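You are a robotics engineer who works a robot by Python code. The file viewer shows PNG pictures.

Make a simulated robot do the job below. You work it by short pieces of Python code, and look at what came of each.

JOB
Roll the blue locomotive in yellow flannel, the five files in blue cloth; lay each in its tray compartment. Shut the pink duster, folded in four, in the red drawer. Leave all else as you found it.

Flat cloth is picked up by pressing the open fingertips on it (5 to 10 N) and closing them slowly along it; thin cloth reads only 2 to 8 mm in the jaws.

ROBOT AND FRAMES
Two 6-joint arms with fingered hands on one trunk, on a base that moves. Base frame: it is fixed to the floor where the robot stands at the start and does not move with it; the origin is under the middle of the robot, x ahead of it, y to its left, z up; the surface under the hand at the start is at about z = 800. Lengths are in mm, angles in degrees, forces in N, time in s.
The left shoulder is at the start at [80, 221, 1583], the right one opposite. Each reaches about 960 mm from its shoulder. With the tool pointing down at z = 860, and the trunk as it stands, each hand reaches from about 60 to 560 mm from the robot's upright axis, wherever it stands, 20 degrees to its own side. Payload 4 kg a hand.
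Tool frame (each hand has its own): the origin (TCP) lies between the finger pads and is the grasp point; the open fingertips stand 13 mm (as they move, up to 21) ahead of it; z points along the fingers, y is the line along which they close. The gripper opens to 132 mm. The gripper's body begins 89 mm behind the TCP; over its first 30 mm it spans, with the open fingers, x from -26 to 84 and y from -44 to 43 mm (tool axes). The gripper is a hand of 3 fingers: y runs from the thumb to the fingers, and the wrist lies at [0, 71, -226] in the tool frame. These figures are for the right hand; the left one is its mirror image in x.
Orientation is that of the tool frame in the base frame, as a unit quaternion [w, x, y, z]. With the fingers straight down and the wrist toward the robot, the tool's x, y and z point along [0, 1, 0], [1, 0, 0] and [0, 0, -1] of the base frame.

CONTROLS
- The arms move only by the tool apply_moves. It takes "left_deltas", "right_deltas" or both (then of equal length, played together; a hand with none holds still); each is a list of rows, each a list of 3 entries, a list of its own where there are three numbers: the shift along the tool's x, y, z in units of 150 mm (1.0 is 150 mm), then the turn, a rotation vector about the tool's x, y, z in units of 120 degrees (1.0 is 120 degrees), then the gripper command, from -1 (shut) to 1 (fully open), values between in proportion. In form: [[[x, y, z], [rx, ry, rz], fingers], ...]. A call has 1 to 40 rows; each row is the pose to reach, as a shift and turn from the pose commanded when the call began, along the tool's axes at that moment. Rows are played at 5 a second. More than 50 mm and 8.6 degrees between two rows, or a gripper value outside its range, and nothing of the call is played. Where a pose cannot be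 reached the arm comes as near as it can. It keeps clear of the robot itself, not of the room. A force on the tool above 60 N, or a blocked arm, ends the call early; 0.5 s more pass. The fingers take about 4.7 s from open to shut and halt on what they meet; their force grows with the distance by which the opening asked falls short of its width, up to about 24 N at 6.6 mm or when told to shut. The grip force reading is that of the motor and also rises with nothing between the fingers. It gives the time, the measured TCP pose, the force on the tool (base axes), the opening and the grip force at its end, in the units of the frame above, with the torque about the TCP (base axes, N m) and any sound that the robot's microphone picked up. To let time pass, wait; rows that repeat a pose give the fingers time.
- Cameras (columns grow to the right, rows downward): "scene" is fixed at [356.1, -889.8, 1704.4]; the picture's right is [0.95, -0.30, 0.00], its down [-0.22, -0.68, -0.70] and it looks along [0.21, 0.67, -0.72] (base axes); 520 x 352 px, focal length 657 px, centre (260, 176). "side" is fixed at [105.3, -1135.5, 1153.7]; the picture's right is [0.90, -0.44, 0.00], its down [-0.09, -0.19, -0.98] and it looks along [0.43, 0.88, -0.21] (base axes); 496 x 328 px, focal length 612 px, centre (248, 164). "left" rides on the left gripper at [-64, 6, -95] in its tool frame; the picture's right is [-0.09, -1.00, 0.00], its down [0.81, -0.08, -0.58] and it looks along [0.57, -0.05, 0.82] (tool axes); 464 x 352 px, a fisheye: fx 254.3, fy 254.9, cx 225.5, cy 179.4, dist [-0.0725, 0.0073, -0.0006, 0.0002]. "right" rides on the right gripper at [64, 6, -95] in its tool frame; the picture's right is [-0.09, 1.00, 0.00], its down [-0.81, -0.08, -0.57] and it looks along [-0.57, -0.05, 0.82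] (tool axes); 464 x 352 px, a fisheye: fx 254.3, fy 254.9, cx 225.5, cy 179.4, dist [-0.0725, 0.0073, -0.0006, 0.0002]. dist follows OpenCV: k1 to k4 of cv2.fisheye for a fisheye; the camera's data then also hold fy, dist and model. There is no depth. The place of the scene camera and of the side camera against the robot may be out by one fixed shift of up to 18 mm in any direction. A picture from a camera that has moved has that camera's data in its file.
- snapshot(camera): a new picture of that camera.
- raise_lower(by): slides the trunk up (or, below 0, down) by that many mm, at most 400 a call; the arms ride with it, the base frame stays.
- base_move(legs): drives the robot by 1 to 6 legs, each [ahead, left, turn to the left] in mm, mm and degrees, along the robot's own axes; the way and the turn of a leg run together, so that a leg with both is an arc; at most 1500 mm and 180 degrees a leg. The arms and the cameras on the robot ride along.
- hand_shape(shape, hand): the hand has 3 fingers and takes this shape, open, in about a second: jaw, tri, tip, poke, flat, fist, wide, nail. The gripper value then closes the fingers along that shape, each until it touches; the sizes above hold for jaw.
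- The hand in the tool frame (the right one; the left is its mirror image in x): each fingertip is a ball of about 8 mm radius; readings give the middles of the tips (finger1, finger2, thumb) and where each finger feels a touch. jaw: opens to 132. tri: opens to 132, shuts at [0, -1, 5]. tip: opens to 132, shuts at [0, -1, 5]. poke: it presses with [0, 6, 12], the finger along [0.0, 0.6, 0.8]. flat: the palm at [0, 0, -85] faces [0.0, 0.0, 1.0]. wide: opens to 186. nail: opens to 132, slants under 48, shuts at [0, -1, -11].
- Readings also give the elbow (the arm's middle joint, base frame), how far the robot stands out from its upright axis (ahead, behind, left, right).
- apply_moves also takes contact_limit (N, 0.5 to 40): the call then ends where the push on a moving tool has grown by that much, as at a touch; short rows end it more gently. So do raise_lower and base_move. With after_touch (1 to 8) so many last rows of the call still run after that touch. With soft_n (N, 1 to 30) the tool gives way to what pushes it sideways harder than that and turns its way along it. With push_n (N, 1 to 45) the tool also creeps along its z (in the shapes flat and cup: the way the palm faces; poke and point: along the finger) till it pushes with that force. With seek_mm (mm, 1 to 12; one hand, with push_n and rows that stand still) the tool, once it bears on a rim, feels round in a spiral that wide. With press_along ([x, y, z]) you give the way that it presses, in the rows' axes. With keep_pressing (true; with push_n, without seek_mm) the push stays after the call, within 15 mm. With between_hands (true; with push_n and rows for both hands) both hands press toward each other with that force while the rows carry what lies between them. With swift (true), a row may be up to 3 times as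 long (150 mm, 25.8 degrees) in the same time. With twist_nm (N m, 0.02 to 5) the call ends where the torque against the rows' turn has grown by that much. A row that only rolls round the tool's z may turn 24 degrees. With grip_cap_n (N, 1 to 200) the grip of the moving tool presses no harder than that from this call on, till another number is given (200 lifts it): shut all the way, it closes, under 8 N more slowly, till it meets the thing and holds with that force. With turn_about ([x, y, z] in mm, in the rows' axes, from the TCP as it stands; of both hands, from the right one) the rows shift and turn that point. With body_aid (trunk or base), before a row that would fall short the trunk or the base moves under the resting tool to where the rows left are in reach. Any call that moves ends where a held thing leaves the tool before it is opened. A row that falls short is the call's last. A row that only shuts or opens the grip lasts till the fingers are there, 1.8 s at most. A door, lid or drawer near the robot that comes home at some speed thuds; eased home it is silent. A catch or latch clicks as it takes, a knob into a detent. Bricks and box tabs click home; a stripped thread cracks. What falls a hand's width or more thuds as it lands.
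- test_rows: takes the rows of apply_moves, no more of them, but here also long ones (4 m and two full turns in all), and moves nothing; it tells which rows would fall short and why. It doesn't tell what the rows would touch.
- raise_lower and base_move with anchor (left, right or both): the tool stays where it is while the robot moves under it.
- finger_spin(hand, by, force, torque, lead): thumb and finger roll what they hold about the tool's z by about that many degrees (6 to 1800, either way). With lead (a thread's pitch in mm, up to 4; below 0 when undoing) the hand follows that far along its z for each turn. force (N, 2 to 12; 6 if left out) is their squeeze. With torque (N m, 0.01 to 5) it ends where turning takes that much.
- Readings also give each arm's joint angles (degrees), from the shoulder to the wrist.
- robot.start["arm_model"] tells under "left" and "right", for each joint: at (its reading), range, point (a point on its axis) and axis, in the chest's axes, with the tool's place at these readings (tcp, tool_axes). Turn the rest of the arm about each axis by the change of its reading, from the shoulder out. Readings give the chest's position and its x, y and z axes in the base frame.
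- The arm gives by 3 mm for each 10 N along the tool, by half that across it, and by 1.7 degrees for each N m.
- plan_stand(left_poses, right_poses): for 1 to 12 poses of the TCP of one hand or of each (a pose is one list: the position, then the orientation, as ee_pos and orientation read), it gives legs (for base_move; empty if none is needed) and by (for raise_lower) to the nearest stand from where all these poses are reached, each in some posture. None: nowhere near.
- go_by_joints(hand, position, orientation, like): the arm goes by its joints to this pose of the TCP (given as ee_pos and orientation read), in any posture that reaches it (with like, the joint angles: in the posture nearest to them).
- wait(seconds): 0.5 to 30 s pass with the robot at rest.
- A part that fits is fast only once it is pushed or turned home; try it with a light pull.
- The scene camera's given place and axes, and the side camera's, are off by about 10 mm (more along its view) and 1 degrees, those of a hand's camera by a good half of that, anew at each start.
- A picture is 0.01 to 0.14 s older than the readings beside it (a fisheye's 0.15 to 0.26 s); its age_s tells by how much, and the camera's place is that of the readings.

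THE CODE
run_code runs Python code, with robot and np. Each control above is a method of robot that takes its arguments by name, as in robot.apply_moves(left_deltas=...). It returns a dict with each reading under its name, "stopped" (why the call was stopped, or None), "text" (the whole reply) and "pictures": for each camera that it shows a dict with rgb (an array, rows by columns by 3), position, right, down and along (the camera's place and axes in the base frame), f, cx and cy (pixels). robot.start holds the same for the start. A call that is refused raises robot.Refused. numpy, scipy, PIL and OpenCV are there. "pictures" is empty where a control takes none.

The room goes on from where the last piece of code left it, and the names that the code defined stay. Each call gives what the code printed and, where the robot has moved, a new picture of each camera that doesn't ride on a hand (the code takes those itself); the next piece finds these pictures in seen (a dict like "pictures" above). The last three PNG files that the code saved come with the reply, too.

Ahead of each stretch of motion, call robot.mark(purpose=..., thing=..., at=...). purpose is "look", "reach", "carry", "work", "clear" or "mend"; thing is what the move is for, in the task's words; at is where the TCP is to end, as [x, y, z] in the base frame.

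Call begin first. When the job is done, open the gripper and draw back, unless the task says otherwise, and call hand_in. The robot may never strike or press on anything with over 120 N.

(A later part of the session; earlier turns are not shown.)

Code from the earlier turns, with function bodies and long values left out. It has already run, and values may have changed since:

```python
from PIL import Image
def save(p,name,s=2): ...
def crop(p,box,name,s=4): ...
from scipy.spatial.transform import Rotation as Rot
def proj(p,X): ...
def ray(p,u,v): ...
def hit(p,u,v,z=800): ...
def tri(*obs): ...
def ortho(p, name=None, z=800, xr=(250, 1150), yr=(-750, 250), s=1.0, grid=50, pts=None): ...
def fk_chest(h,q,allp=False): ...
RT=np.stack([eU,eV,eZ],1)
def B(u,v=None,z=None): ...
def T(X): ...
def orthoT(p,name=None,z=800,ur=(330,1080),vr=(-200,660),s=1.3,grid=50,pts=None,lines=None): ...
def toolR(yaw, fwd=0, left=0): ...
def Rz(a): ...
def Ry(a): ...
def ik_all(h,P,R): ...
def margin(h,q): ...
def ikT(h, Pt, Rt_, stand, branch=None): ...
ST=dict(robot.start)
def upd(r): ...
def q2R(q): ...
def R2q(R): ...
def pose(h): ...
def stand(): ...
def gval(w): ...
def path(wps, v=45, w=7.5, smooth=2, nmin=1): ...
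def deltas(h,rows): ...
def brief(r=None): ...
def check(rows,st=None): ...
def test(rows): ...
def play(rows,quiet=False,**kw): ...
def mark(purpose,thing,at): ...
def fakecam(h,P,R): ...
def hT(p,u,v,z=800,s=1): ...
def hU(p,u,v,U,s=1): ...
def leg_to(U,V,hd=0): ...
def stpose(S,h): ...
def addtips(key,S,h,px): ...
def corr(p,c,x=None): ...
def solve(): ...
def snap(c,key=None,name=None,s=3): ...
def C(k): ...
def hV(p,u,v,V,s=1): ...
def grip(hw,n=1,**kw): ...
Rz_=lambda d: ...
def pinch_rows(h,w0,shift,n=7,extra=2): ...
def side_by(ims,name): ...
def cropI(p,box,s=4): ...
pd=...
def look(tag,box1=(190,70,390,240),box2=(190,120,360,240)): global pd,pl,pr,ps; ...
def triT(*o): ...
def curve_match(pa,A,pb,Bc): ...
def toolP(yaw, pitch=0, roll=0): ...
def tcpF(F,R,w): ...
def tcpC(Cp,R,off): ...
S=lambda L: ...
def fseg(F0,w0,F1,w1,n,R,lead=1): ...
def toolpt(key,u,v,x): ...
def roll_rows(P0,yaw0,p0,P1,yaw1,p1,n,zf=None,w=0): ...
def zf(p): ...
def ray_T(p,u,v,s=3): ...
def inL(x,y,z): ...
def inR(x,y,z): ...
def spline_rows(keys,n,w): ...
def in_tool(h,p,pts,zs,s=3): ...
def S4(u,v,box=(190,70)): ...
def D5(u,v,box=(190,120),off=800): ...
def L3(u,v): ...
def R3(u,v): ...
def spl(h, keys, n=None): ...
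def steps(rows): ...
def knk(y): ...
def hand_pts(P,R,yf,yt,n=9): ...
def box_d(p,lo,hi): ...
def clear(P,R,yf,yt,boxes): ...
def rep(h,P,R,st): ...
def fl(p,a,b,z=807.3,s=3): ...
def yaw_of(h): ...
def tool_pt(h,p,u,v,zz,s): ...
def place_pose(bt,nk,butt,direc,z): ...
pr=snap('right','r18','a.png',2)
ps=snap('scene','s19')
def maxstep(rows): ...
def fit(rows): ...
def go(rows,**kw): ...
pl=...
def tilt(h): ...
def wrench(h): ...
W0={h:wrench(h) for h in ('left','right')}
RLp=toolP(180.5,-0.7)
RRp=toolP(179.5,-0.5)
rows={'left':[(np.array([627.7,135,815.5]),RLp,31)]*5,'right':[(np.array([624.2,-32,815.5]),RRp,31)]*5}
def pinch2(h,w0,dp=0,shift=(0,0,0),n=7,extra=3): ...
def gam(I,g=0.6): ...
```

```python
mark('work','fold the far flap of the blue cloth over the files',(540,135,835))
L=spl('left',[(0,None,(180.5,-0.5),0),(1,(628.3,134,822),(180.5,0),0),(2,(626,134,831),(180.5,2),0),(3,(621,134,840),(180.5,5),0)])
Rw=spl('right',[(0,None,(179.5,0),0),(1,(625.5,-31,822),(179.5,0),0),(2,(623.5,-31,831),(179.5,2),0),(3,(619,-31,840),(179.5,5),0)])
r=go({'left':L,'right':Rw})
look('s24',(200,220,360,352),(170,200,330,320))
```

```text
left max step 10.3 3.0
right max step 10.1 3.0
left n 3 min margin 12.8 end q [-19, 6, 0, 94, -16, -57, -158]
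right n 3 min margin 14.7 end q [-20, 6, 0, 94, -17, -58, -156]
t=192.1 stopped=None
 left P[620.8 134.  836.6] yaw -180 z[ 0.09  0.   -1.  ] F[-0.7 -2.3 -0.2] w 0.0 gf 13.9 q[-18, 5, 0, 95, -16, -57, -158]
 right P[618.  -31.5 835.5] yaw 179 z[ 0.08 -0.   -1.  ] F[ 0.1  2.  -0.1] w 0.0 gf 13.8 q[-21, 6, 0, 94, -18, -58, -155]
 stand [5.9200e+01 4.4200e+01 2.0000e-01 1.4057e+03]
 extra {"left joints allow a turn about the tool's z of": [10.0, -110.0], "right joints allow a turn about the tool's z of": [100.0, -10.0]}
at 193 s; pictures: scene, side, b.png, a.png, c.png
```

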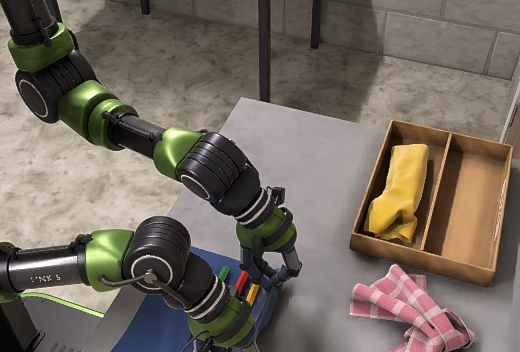

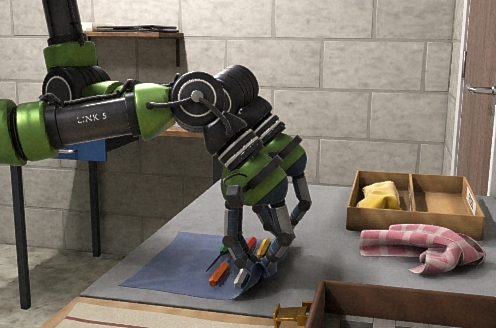

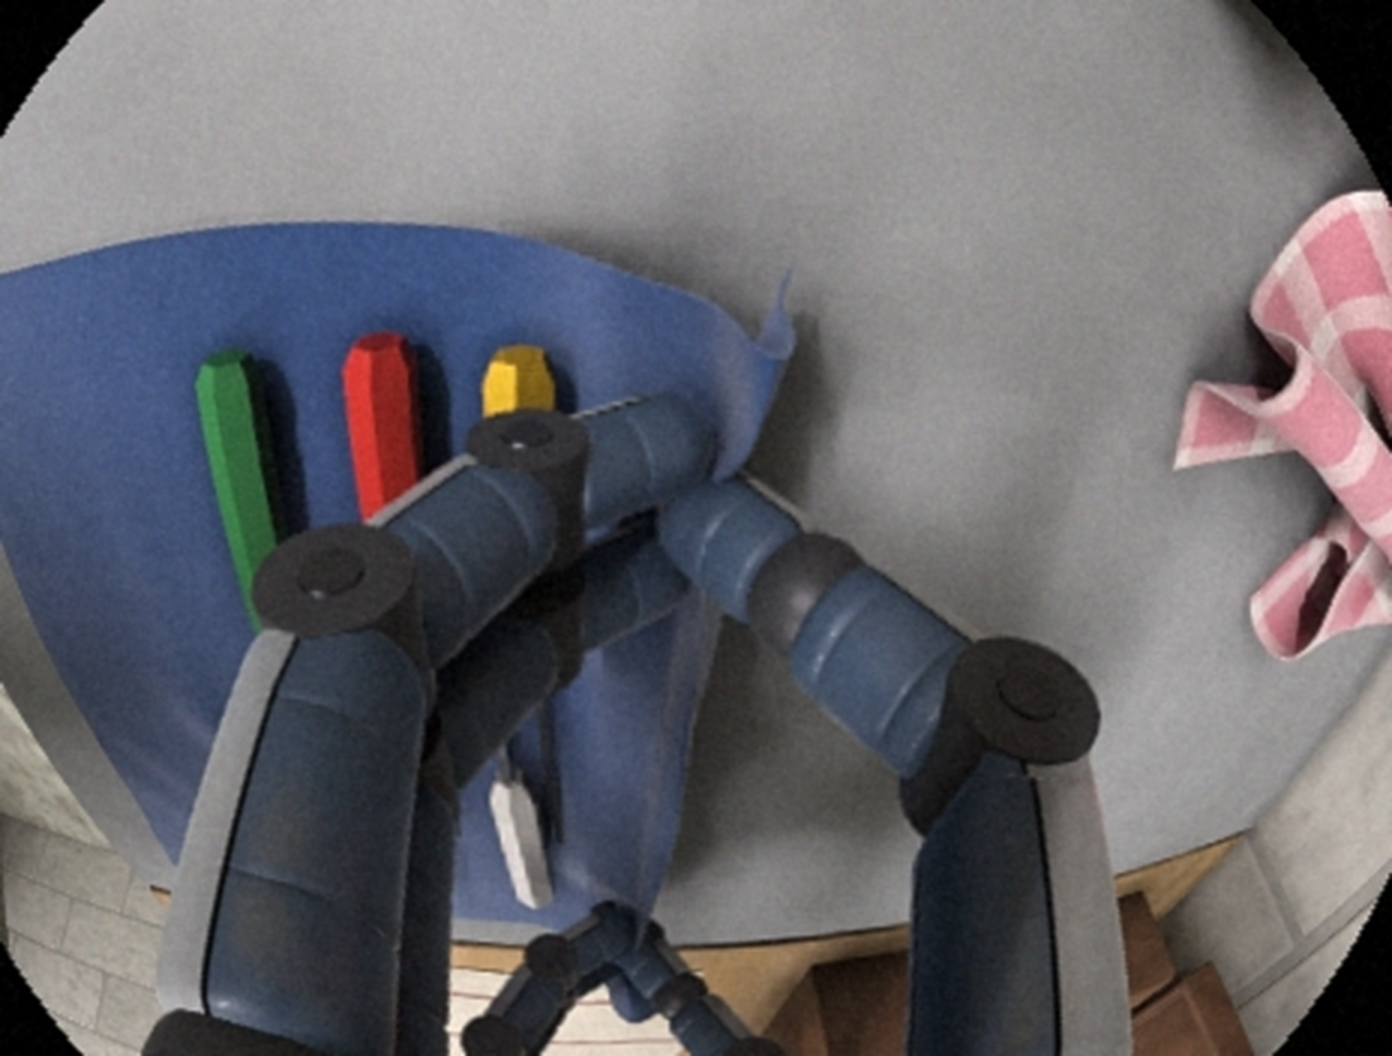

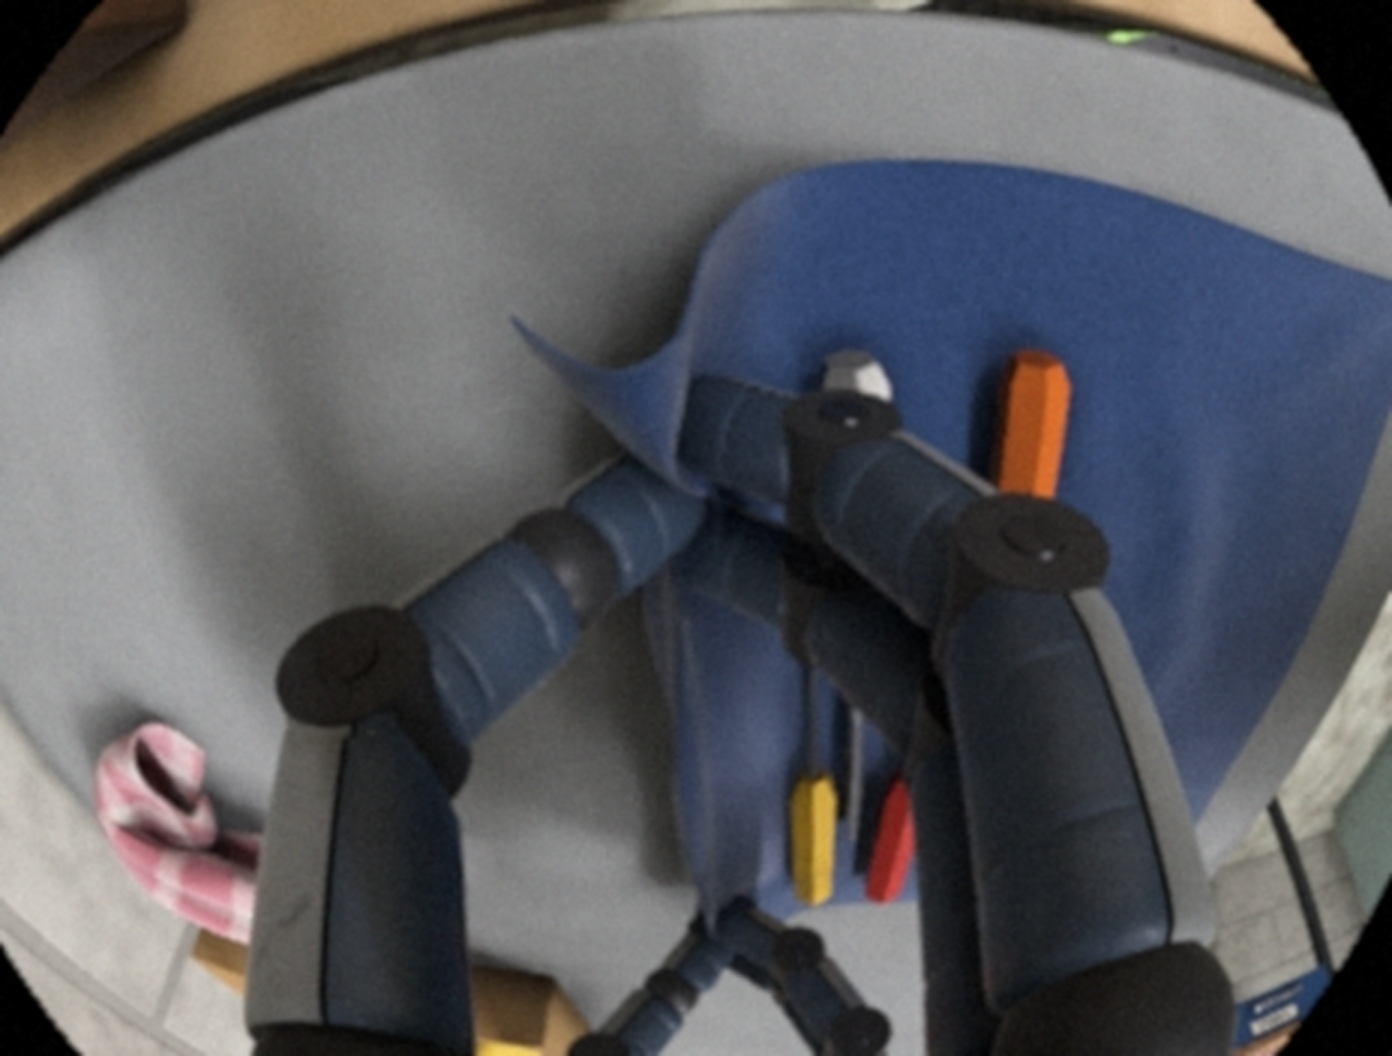

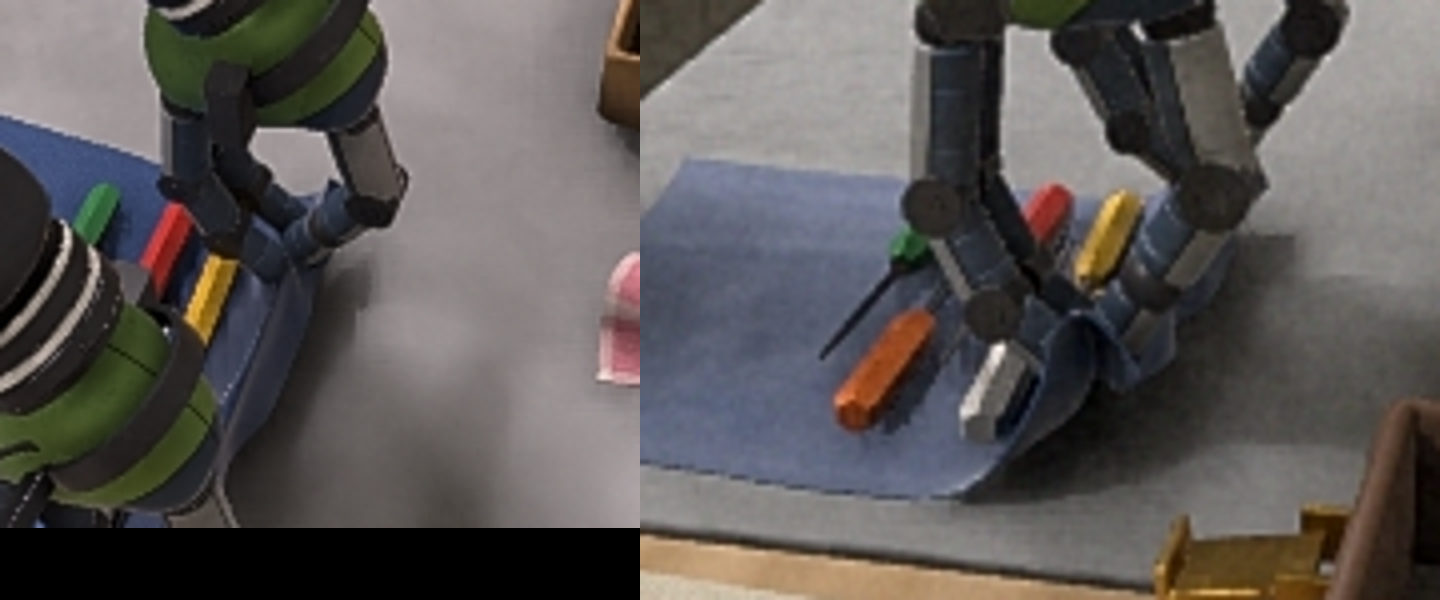

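```python
def both(keys,vl,vr,yl=180.5,yr=179.5,dU=0,w=0):
    out={}
    for h,v,y,du in (('left',vl,yl,dU),('right',vr,yr,0)):
        P,R=pose(h); p0=np.degrees(np.arcsin(R[0,2]))
        out[h]=spl(h,[(0,None,(y,p0),w)]+[(k[0],(k[1]+du,v,k[2]),(y,k[3]),k[4] if len(k)>4 else w) for k in keys])
    return out
rows=both([(2,606,846,11),(5,582,848,21),(8,560,843,30),(11,545,837,36)],132.5,-30,dU=1)
r=go(rows)
look('s25',(160,220,360,352),(150,200,330,320))
```

```text
left max step 9.0 3.4
right max step 8.8 3.4
left n 11 min margin 16.3 end q [-31, -18, 0, 104, -70, -33, -105]
right n 11 min margin 18.1 end q [-33, -17, 0, 104, -71, -35, -104]
t=195.9 stopped=None
 left P[545.4 133.1 837. ] yaw -180 z[ 0.59  0.01 -0.81] F[-0.7 -1.2  0.6] w 0.0 gf 13.8 q[-31, -19, 0, 105, -70, -33, -105]
 right P[544.8 -30.5 837.3] yaw 179 z[ 0.59 -0.01 -0.81] F[1.3 0.1 0.4] w 0.0 gf 13.8 q[-34, -17, 0, 104, -71, -36, -104]
 stand [5.7800e+01 4.4200e+01 2.0000e-01 1.4057e+03]
 extra {"left joints allow a turn about the tool's z of": [10.0, -310.0], "right joints allow a turn about the tool's z of": [310.0, -20.0]}
at 196 s; pictures: scene, side, b.png, a.png, c.png
```

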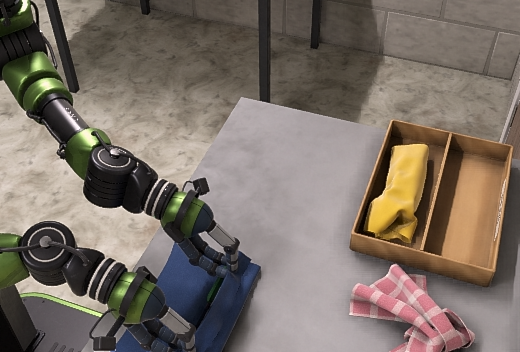

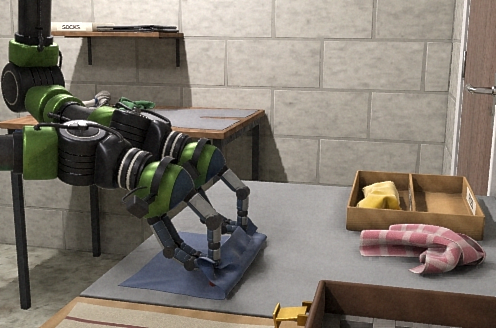

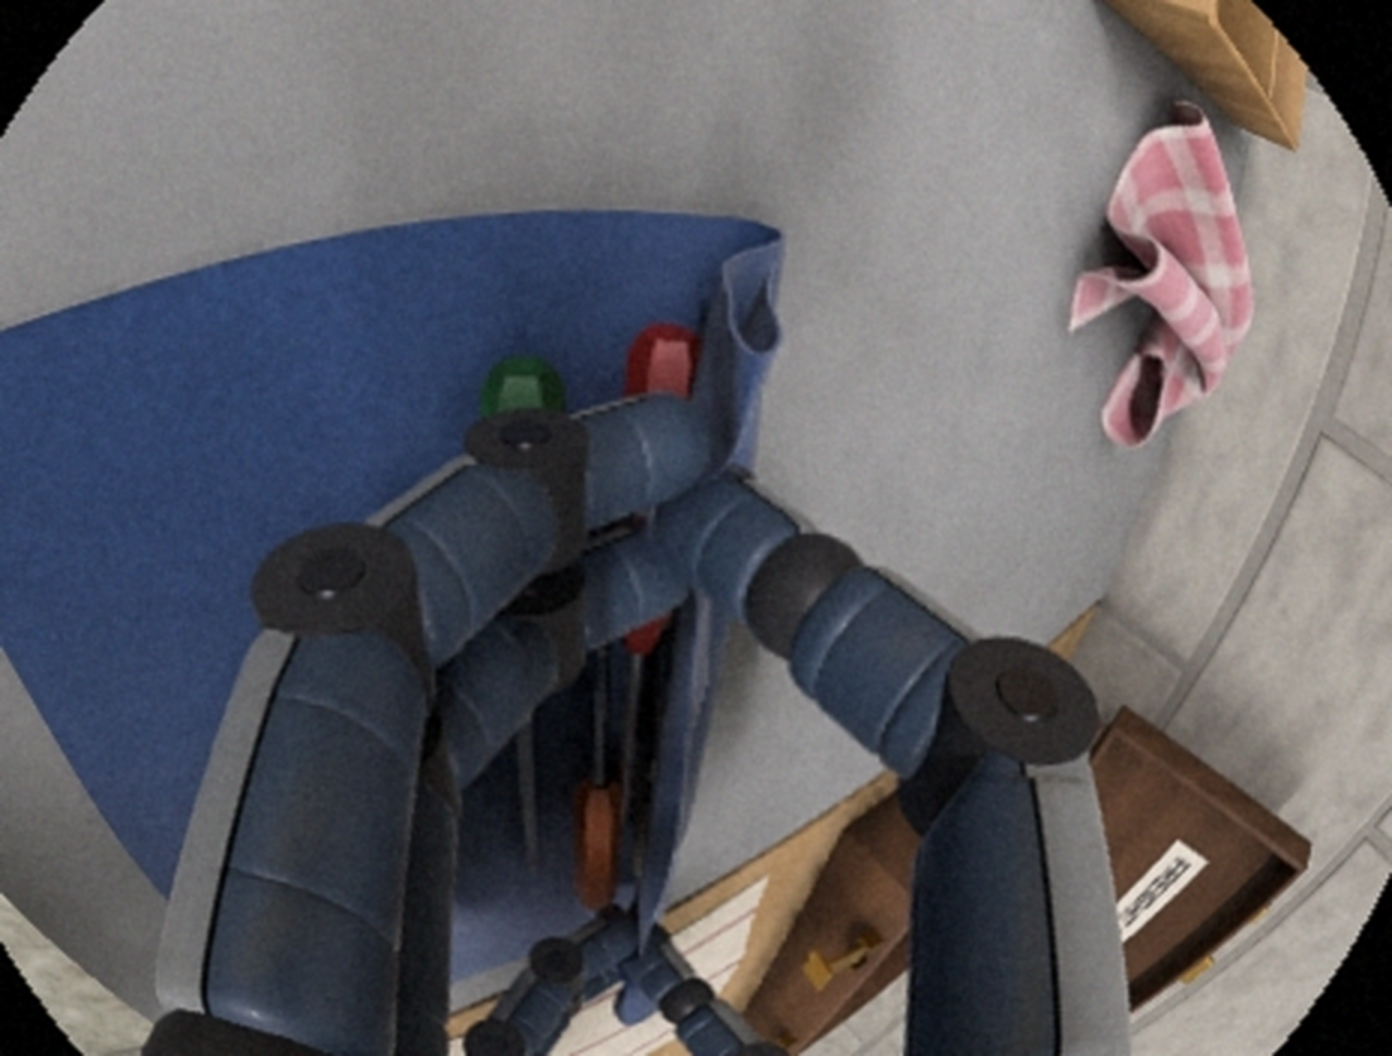

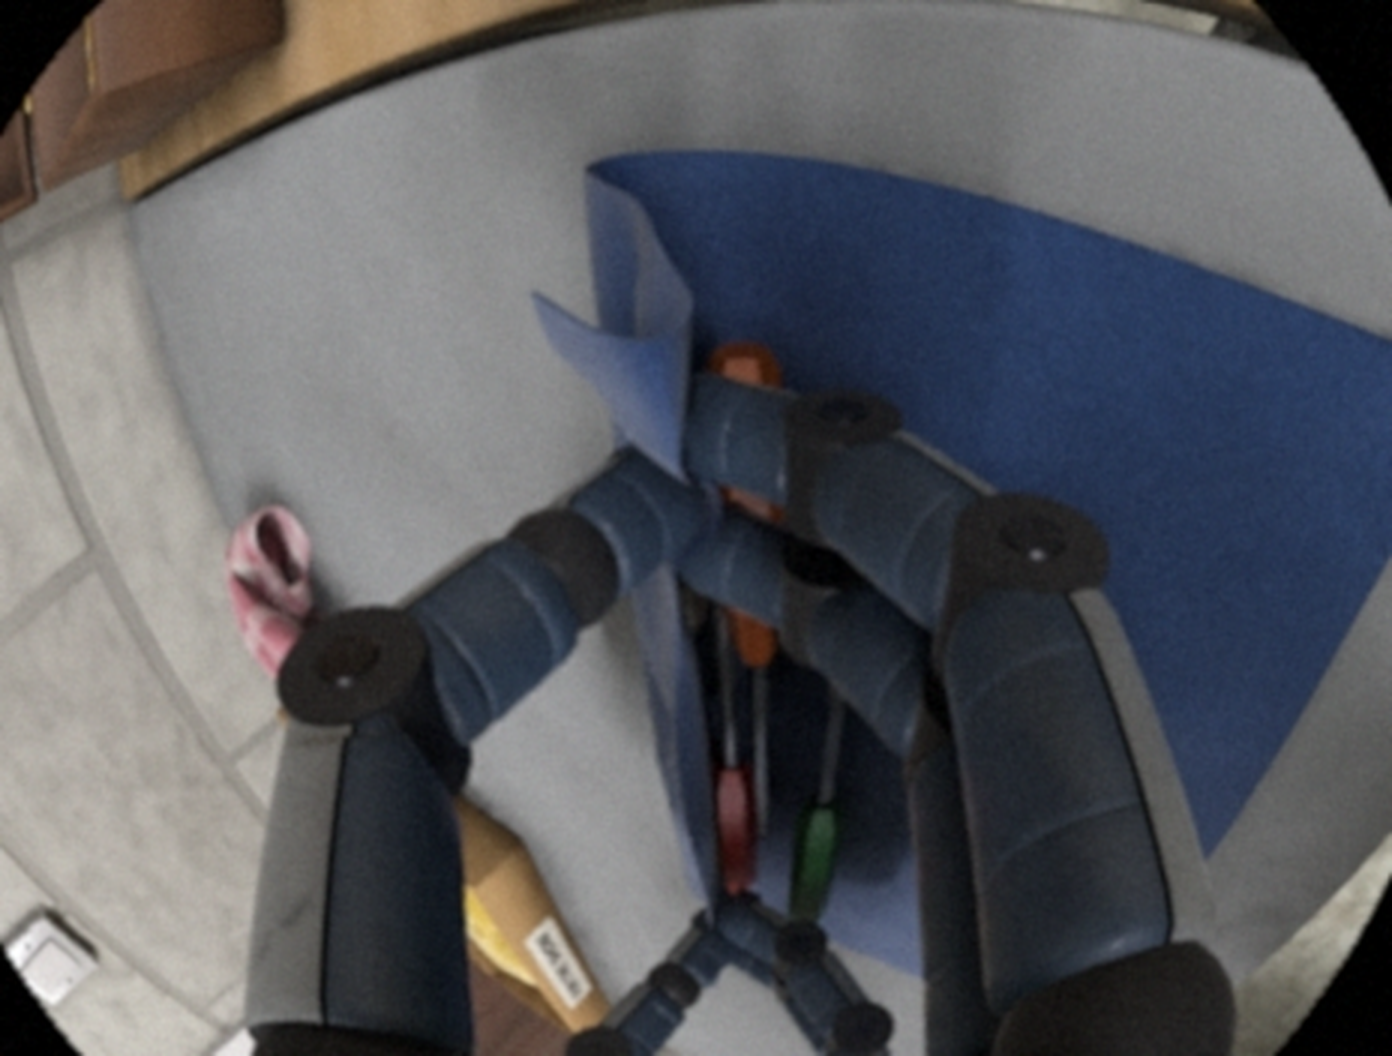

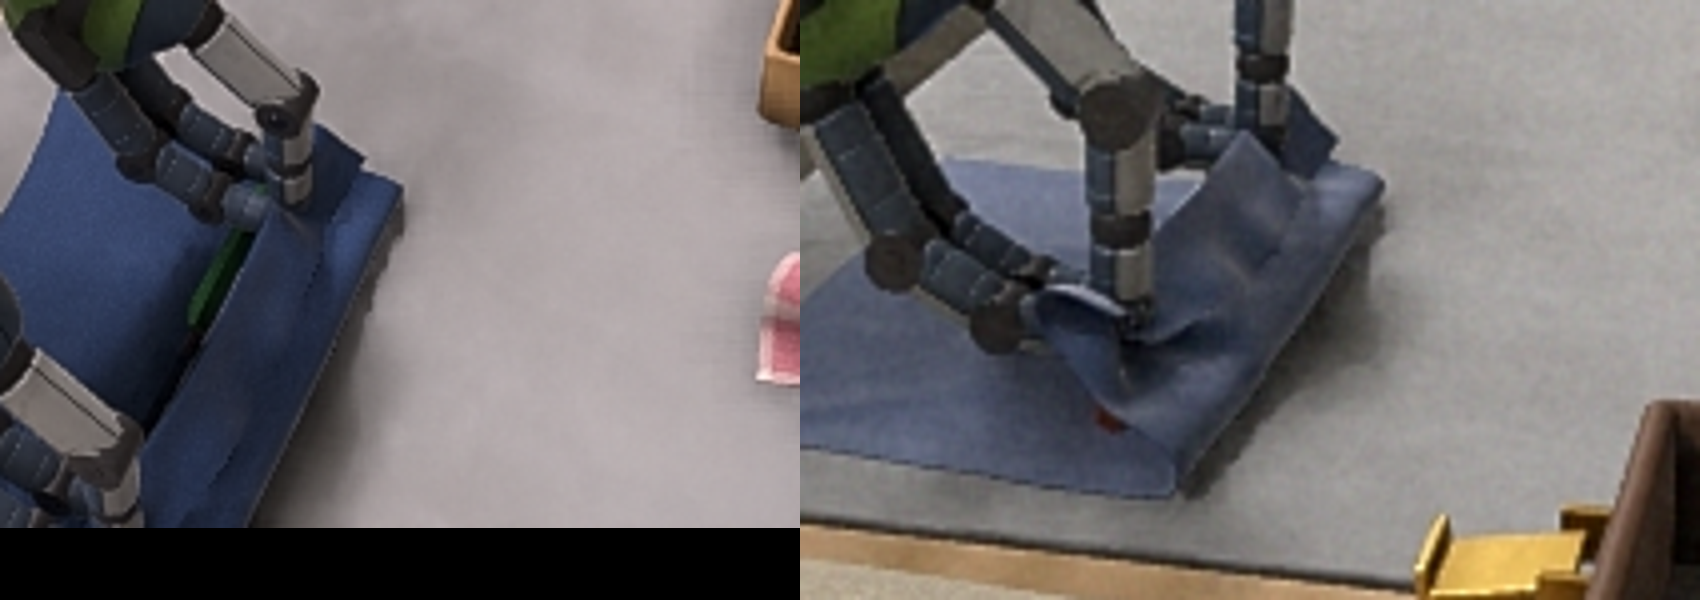

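```python
print('green',hT(pl,523,362,808.3,3),'red',hT(pl,668,328,808.3,3),'orange',hT(pr,745,347,808.3,3),hT(pl,597,788,808.3,3),'green tip',hT(pl,534,868,803,3))
print('fold L',hT(pl,780,233,804,3),'fold R',hT(pr,589,168,804,3))
b1=(160,220)
print('scene fold',[hT(ps,b1[0]+u/4,b1[1]+v/4,810).tolist() for u,v in [(402,192),(330,340),(250,515)]])
print('near edge',hT(pr,1210,855,801.3,3),hT(pl,0,650,801.3,3),hT(ps,174.5,242,801.3),hT(pd,117.5,285,801.3))
print(ST['left_wrist_force'],ST['right_wrist_force'])
```

```text
green [534.5 151.2 808.3] red [562.4 152.9 808.3] orange [551.  -45.6 808.3] [552.7  28.3 808.3] green tip [533.8  -9.4 803. ]
fold L [590.2 168.7 804. ] fold R [586.3 -78.3 804. ]
scene fold [[586.9, 167.0, 810.0], [585.6, 89.3, 810.0], [586.1, 6.9, 810.0]]
near edge [430.4  48.9 801.3] [430.8 123.8 801.3] [424.1 174.4 801.3] [420.9 -64.8 801.3]
[-1.3, -0.5, 0.6] [1.1, -0.7, 0.4]
at 196 s; pictures: none, as the robot has not moved
```

```python
mark('clear','blue cloth, far flap',(505,132,850))
rows=both([(1,542,836.5,37,0),(2,540,837.5,37,15),(3,539,838,37,15),(4,533,839,36,15),(6,512,846,28,15),(9,478,850,12,31)],132.5,-30,dU=0)
r=go(rows)
look('s26',(160,220,360,352),(150,200,330,320))
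```

```text
left max step 11.9 5.9
right max step 11.9 5.9
left n 9 min margin 30.0 end q [-31, -18, 0, 117, -30, -55, -142]
right n 9 min margin 30.6 end q [-32, -17, 0, 116, -31, -56, -140]
t=198.2 stopped=None
 left P[478.  132.9 849.4] yaw -180 z[ 0.21 -0.   -0.98] F[0.  0.3 0.2] w 31.7 gf 0.0 q[-30, -19, 0, 118, -29, -55, -142]
 right P[477.8 -30.2 849.2] yaw 180 z[ 0.21  0.   -0.98] F[ 0.8 -0.7  0.3] w 30.7 gf 0.1 q[-33, -17, 0, 117, -32, -57, -139]
 stand [5.7800e+01 4.4200e+01 2.0000e-01 1.4057e+03]
 extra {"left joints allow a turn about the tool's z of": [20.0, -90.0], "right joints allow a turn about the tool's z of": [90.0, -20.0]}
at 198 s; pictures: scene, side, b.png, a.png, c.png
```

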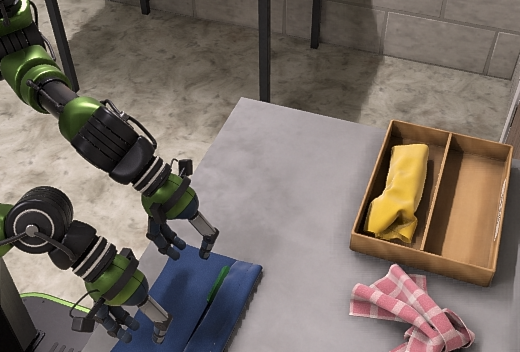

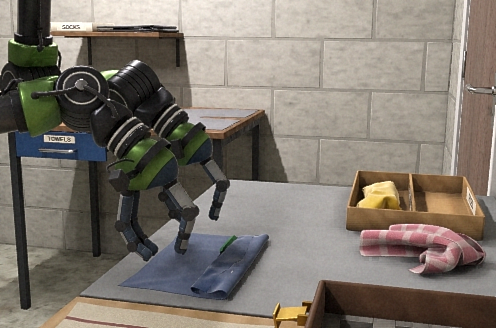

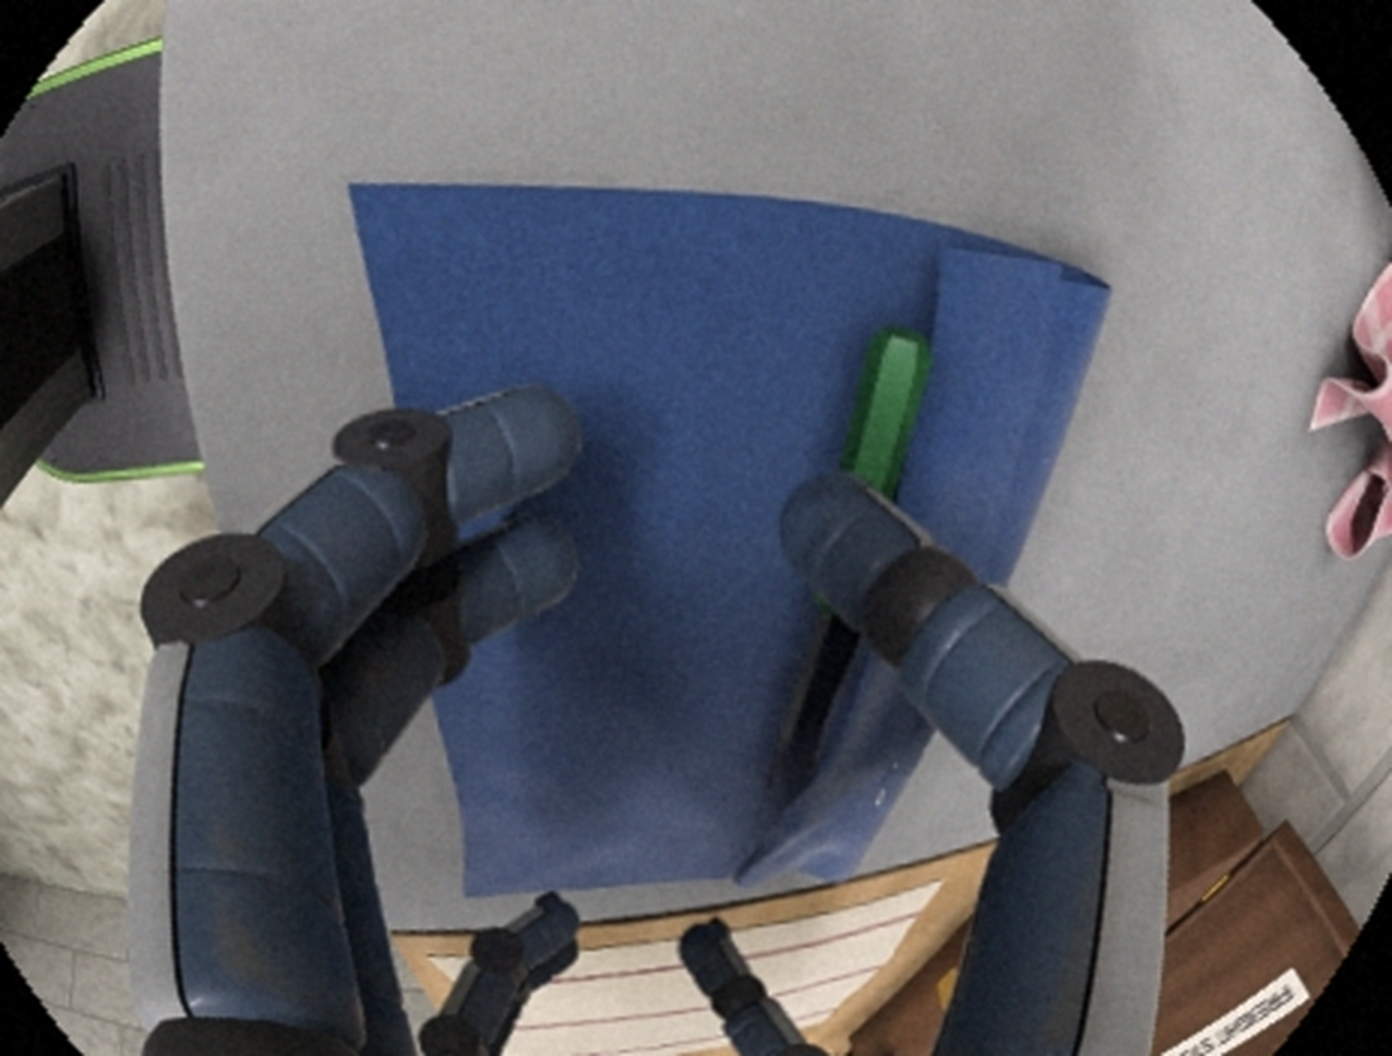

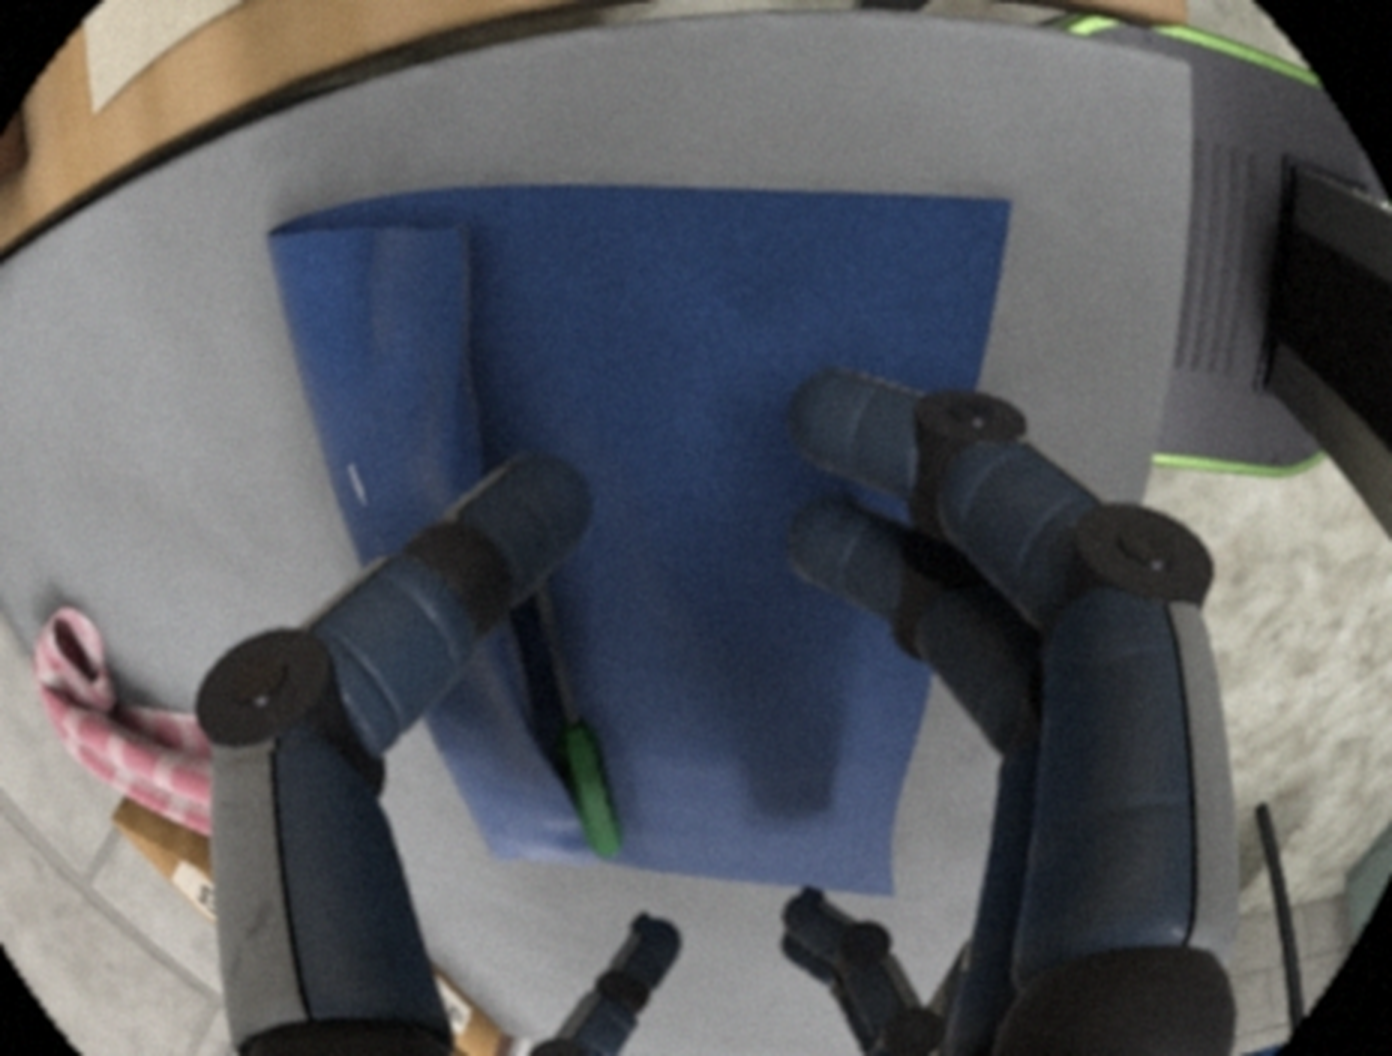

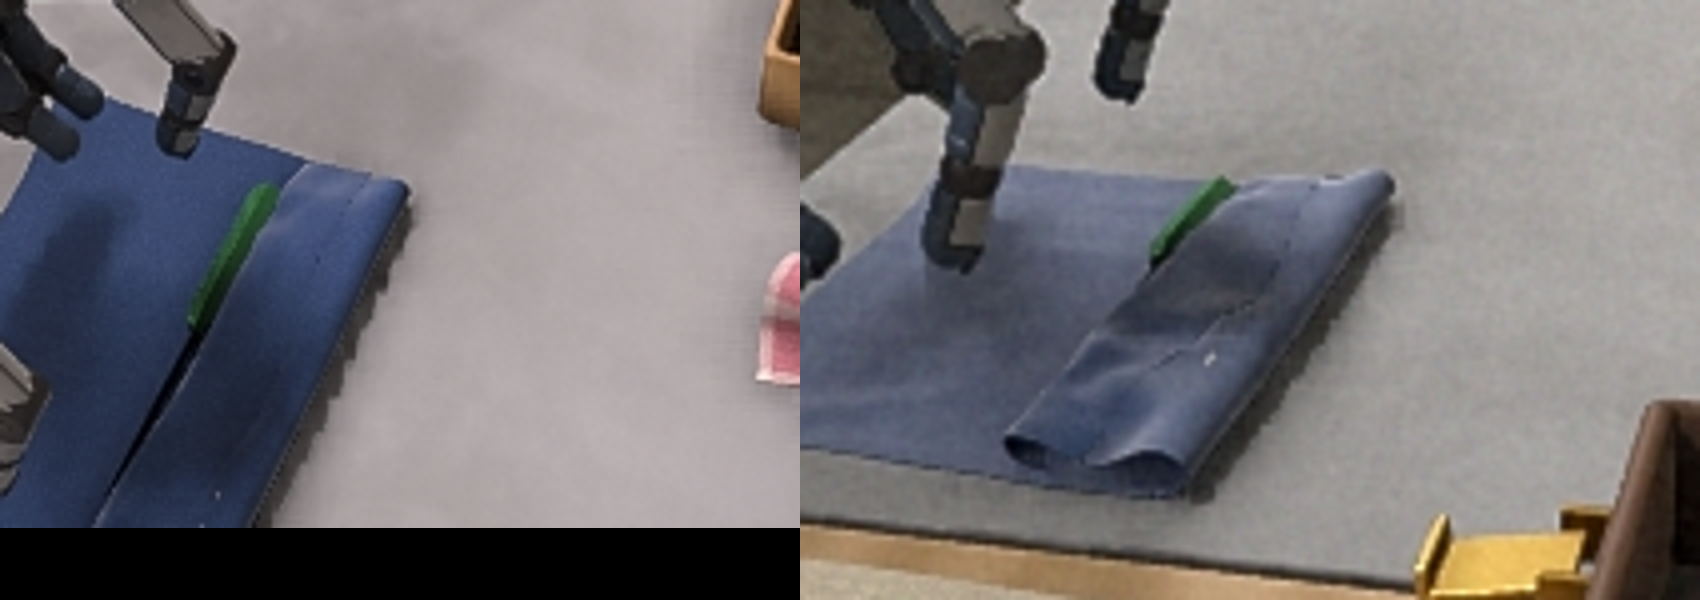

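```python
eL=[hT(pl,u,v,801.3,3) for u,v in [(350,183),(372,290),(392,395),(433,700),(460,800),(466,896)]]; print([e.tolist() for e in eL])
eR=[hT(pr,u,v,801.3,3) for u,v in [(1010,200),(992,295),(978,385),(932,680),(897,810),(892,893)]]; print([e.tolist() for e in eR])
print('green',hT(pl,903,332,808.3,3),hT(pr,578,725,808.3,3),'crest',hT(pl,945,248,808,3),hT(pr,465,228,806,3),'fold',hT(pl,1110,287,805,3),hT(pr,272,233,805,3))
```

```text
[[424.1, 177.9, 801.3], [427.9, 156.3, 801.3], [430.6, 133.9, 801.3], [430.4, 45.1, 801.3], [432.1, -3.4, 801.3], [425.0, -72.9, 801.3]]
[[422.2, -70.7, 801.3], [425.3, -50.9, 801.3], [427.0, -31.3, 801.3], [428.5, 53.3, 801.3], [430.7, 116.0, 801.3], [424.4, 176.5, 801.3]]
green [533.4 151.5 808.3] [529.8  76.5 808.3] crest [539.3 171.  808. ] [529.9 -68.8 806. ] fold [592.9 169.5 805. ] [585.1 -77.4 805. ]
at 198 s; pictures: none, as the robot has not moved
```

```python
mark('reach','blue cloth, near edge',(459,133,815))
L=spl('left',[(0,None,(180,12),31),(2,(463,133,832),(180,3),31),(4,(459.3,133,817.5),(180.5,-0.7),31)])
Rw=spl('right',[(0,None,(180,12),31),(2,(461,-30.5,832),(180,3),31),(4,(456.7,-31,817.5),(179.5,-0.5),31)])
r=go({'left':L,'right':Rw},quiet=True)
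W0={h:wrench(h) for h in ('left','right')}
mark('work','pinch the near edge of the blue cloth',(459,133,815))
rows={'left':[(np.array([459.3,133,815.5]),RLp,31)]*5,'right':[(np.array([456.7,-31,815.5]),RRp,31)]*5}
r=play(rows,push_n=7)
for h in ('left','right'):
    F,Tq=wrench(h); print(h,(F-W0[h][0]).round(1),(Tq-W0[h][1]).round(3),tilt(h))
pl=snap('left','l27','b.png',2); pr=snap('right','r27','a.png',2)
```

```text
left max step 13.0 5.3
right max step 13.7 5.6
left n 4 min margin 23.1 end q [-27, -14, 0, 112, -19, -63, -149]
right n 4 min margin 25.6 end q [-29, -14, 0, 112, -21, -64, -146]
t=201.0 stopped=None
 left P[459.  132.6 814.9] yaw -180 z[-0.01 -0.   -1.  ] F[-0.   0.4  7. ] w 30.1 gf 0.1 q[-27, -15, 0, 112, -19, -63, -149]
 right P[457.  -30.5 815.1] yaw 179 z[-0. -0. -1.] F[0.6 0.1 6.7] w 31.0 gf 0.1 q[-31, -14, 0, 112, -22, -64, -145]
 stand [5.6800e+01 4.4200e+01 2.0000e-01 1.4057e+03]
 extra {'left_mean force': [0.39, 0.15, 7.2], 'right_mean force': [-0.07, -1.04, 7.46], "left joints allow a turn about the tool's z of": [10.0, -80.0], "right joints allow a turn about the tool's z of": [80.0, -20.0]}
left [0.2 0.2 6.5] [-0.09  -0.111 -0.03 ] [[435.7, 144.2, 810.4], [435.5, 120.9, 810.4], [483.4, 132.6, 811.4]]
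right [0.4 0.5 6.1] [-0.033 -0.181  0.   ] [[433.2, -42.1, 809.4], [434.1, -17.9, 810.0], [480.4, -31.2, 811.7]]
at 201 s; pictures: scene, side, b.png, a.png
```

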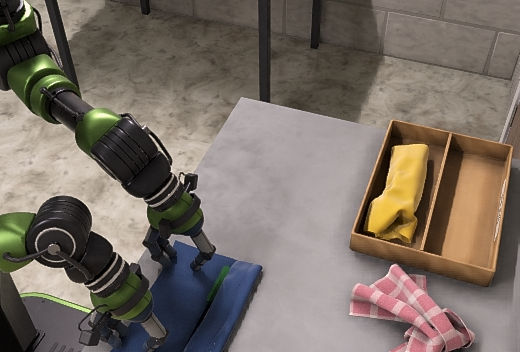

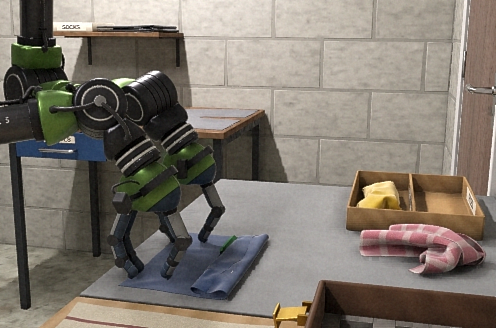

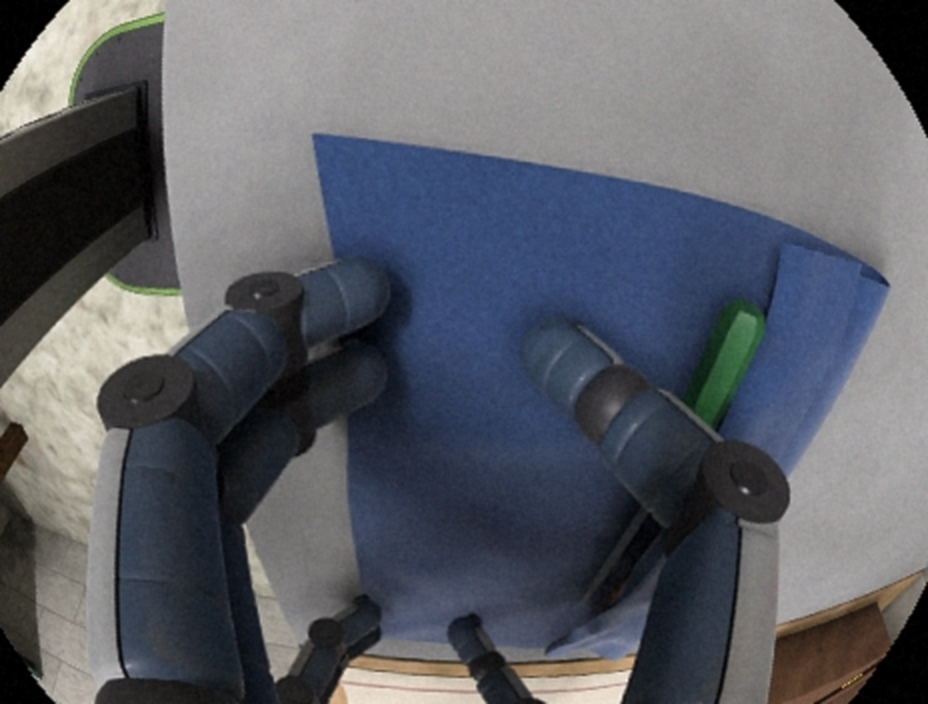

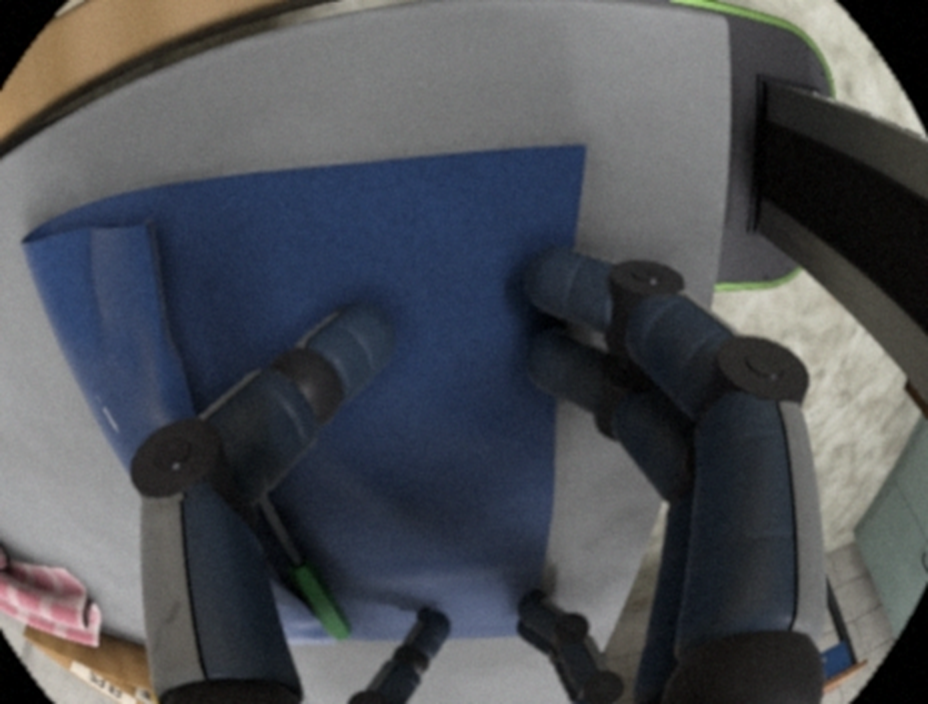

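```python
r=play({'left':pinch2('left',31,0.2),'right':pinch2('right',31,0.45)},push_n=7,grip_cap_n=14)
for h in ('left','right'): print(h,ST[h+'_fingertips'],ST[h+'_gripper_width'],ST[h+'_finger_force'])
pl=snap('left','l28'); pr=snap('right','r28')
side_by([gam(cropI(pl,(130,40,464,352),2.4)),gam(cropI(pr,(0,40,334,352),2.4))],'a.png')
side_by([gam(cropI(pl,(170,80,280,220),7)),gam(cropI(pr,(180,70,300,210),7))],'b.png')
```

```text
t=202.2 stopped=stopped in row 2 (left hand): the held thing left the tool; the commanded pose is now the measured one
 left P[458.8 132.4 814.4] yaw -180 z[-0.01 -0.   -1.  ] F[-0.1  0.2  7. ] w 22.7 gf 0.1 q[-27, -15, 0, 112, -20, -63, -148]
 right P[456.  -30.7 812.4] yaw 179 z[-0. -0. -1.] F[-0.5  0.1  1.9] w 14.4 gf 8.2 q[-31, -14, 0, 111, -22, -64, -145]
 stand [5.7000e+01 4.4000e+01 2.0000e-01 1.4058e+03]
 extra {"left joints allow a turn about the tool's z of": [10.0, -80.0], "right joints allow a turn about the tool's z of": [80.0, -20.0], 'stopped in row 2 (left hand)': 'the held thing left the tool; the commanded pose is now the measured one'}
left [[-11.7, 18.9, 4.8], [11.9, 19.3, 5.2], [0.2, -19.3, 3.7]] 22.7 0.1
right [[11.9, 10.6, 2.8], [-12.0, 10.0, 2.6], [0.5, -9.5, 1.1]] 14.4 8.2
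Traceback (most recent call last):
  File "code109", line 5, in <module>
    side_by([gam(cropI(pl,(130,40,464,352),2.4)),gam(cropI(pr,(0,40,334,352),2.4))],'a.png')
                 ~~~~~^^^^^^^^^^^^^^^^^^^^^^^^^
  File "code26", line 8, in cropI
    im=Image.fromarray(np.asarray(p['rgb']).astype(np.uint8)).crop(box); return im.resize((im.width*s,im.height*s),Image.BICUBIC)
                                                                                ~~~~~~~~~^^^^^^^^^^^^^^^^^^^^^^^^^^^^^^^^^^^^^^^^
TypeError: 'float' object cannot be interpreted as an integer
at 202 s; pictures: scene, side
```

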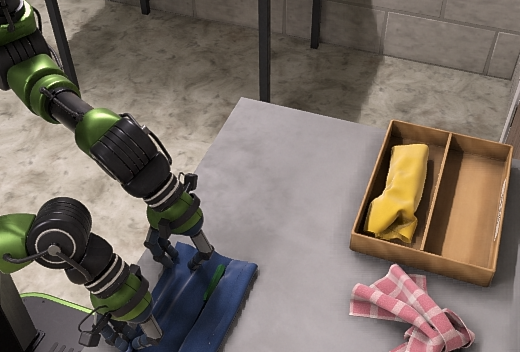

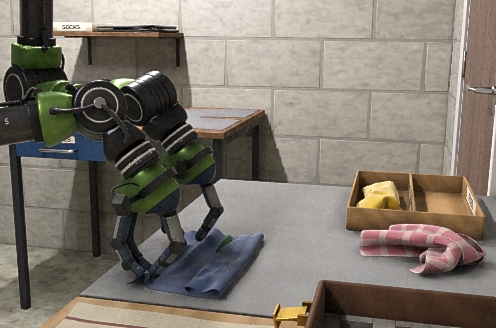

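```python
print(r['text'])
side_by([gam(cropI(pl,(130,40,400,352),3)),gam(cropI(pr,(60,40,334,352),3))],'a.png')
side_by([gam(cropI(pl,(150,80,290,220),6)),gam(cropI(pr,(170,70,300,210),6))],'b.png')
```

```text
time: 202.2
left_ee_pos: [439.9, -185.8, 814.4]
left_orientation: [-0.003, -0.433, 0.901, 0.002]
left_wrist_force: [0.0, 0.2, 7.0]
left_torque: [-0.06, 0.02, -0.01]
left_gripper_width: 22.7
left_finger_force: 0.1
left_shape: jaw
left_fingertips: [[-11.7, 18.9, 4.8], [11.9, 19.3, 5.2], [0.2, -19.3, 3.7]]
left_joint angles: [-27.4, -14.9, 0.0, 112.4, -19.5, -62.6, -148.4]
left_elbow: [250.0, 174.0, 1034.0]
right_ee_pos: [335.1, -310.8, 812.4]
right_orientation: [-0.001, -0.425, 0.905, 0.002]
right_wrist_force: [-0.3, 0.4, 1.9]
right_torque: [0.01, -0.03, -0.01]
right_gripper_width: 14.4
right_finger_force: 8.2
right_shape: jaw
right_fingertips: [[11.9, 10.6, 2.8], [-12.0, 10.0, 2.6], [0.5, -9.5, 1.1]]
right_joint angles: [-30.7, -13.9, 0.0, 111.2, -21.7, -63.6, -145.0]
right_elbow: [-59.0, -215.0, 1033.0]
left joints allow a turn about the tool's z of: [10.0, -80.0]
right joints allow a turn about the tool's z of: [80.0, -20.0]
trunk travel left (down, up): [-658.0, 182.0]
robot x, y, heading: [66.0, 0.8, -38.8]
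stands out: [460.0, 290.0, 320.0, 320.0]
chest position: [72.0, -1.7, 1405.8]
chest axes: [[0.7752, -0.6317, -0.0004], [0.6317, 0.7752, 0.0001], [0.0002, -0.0003, 1.0]]
stopped in row 2 (left hand): the held thing left the tool; the commanded pose is now the measured one
at 202 s; pictures: a.png, b.png
```

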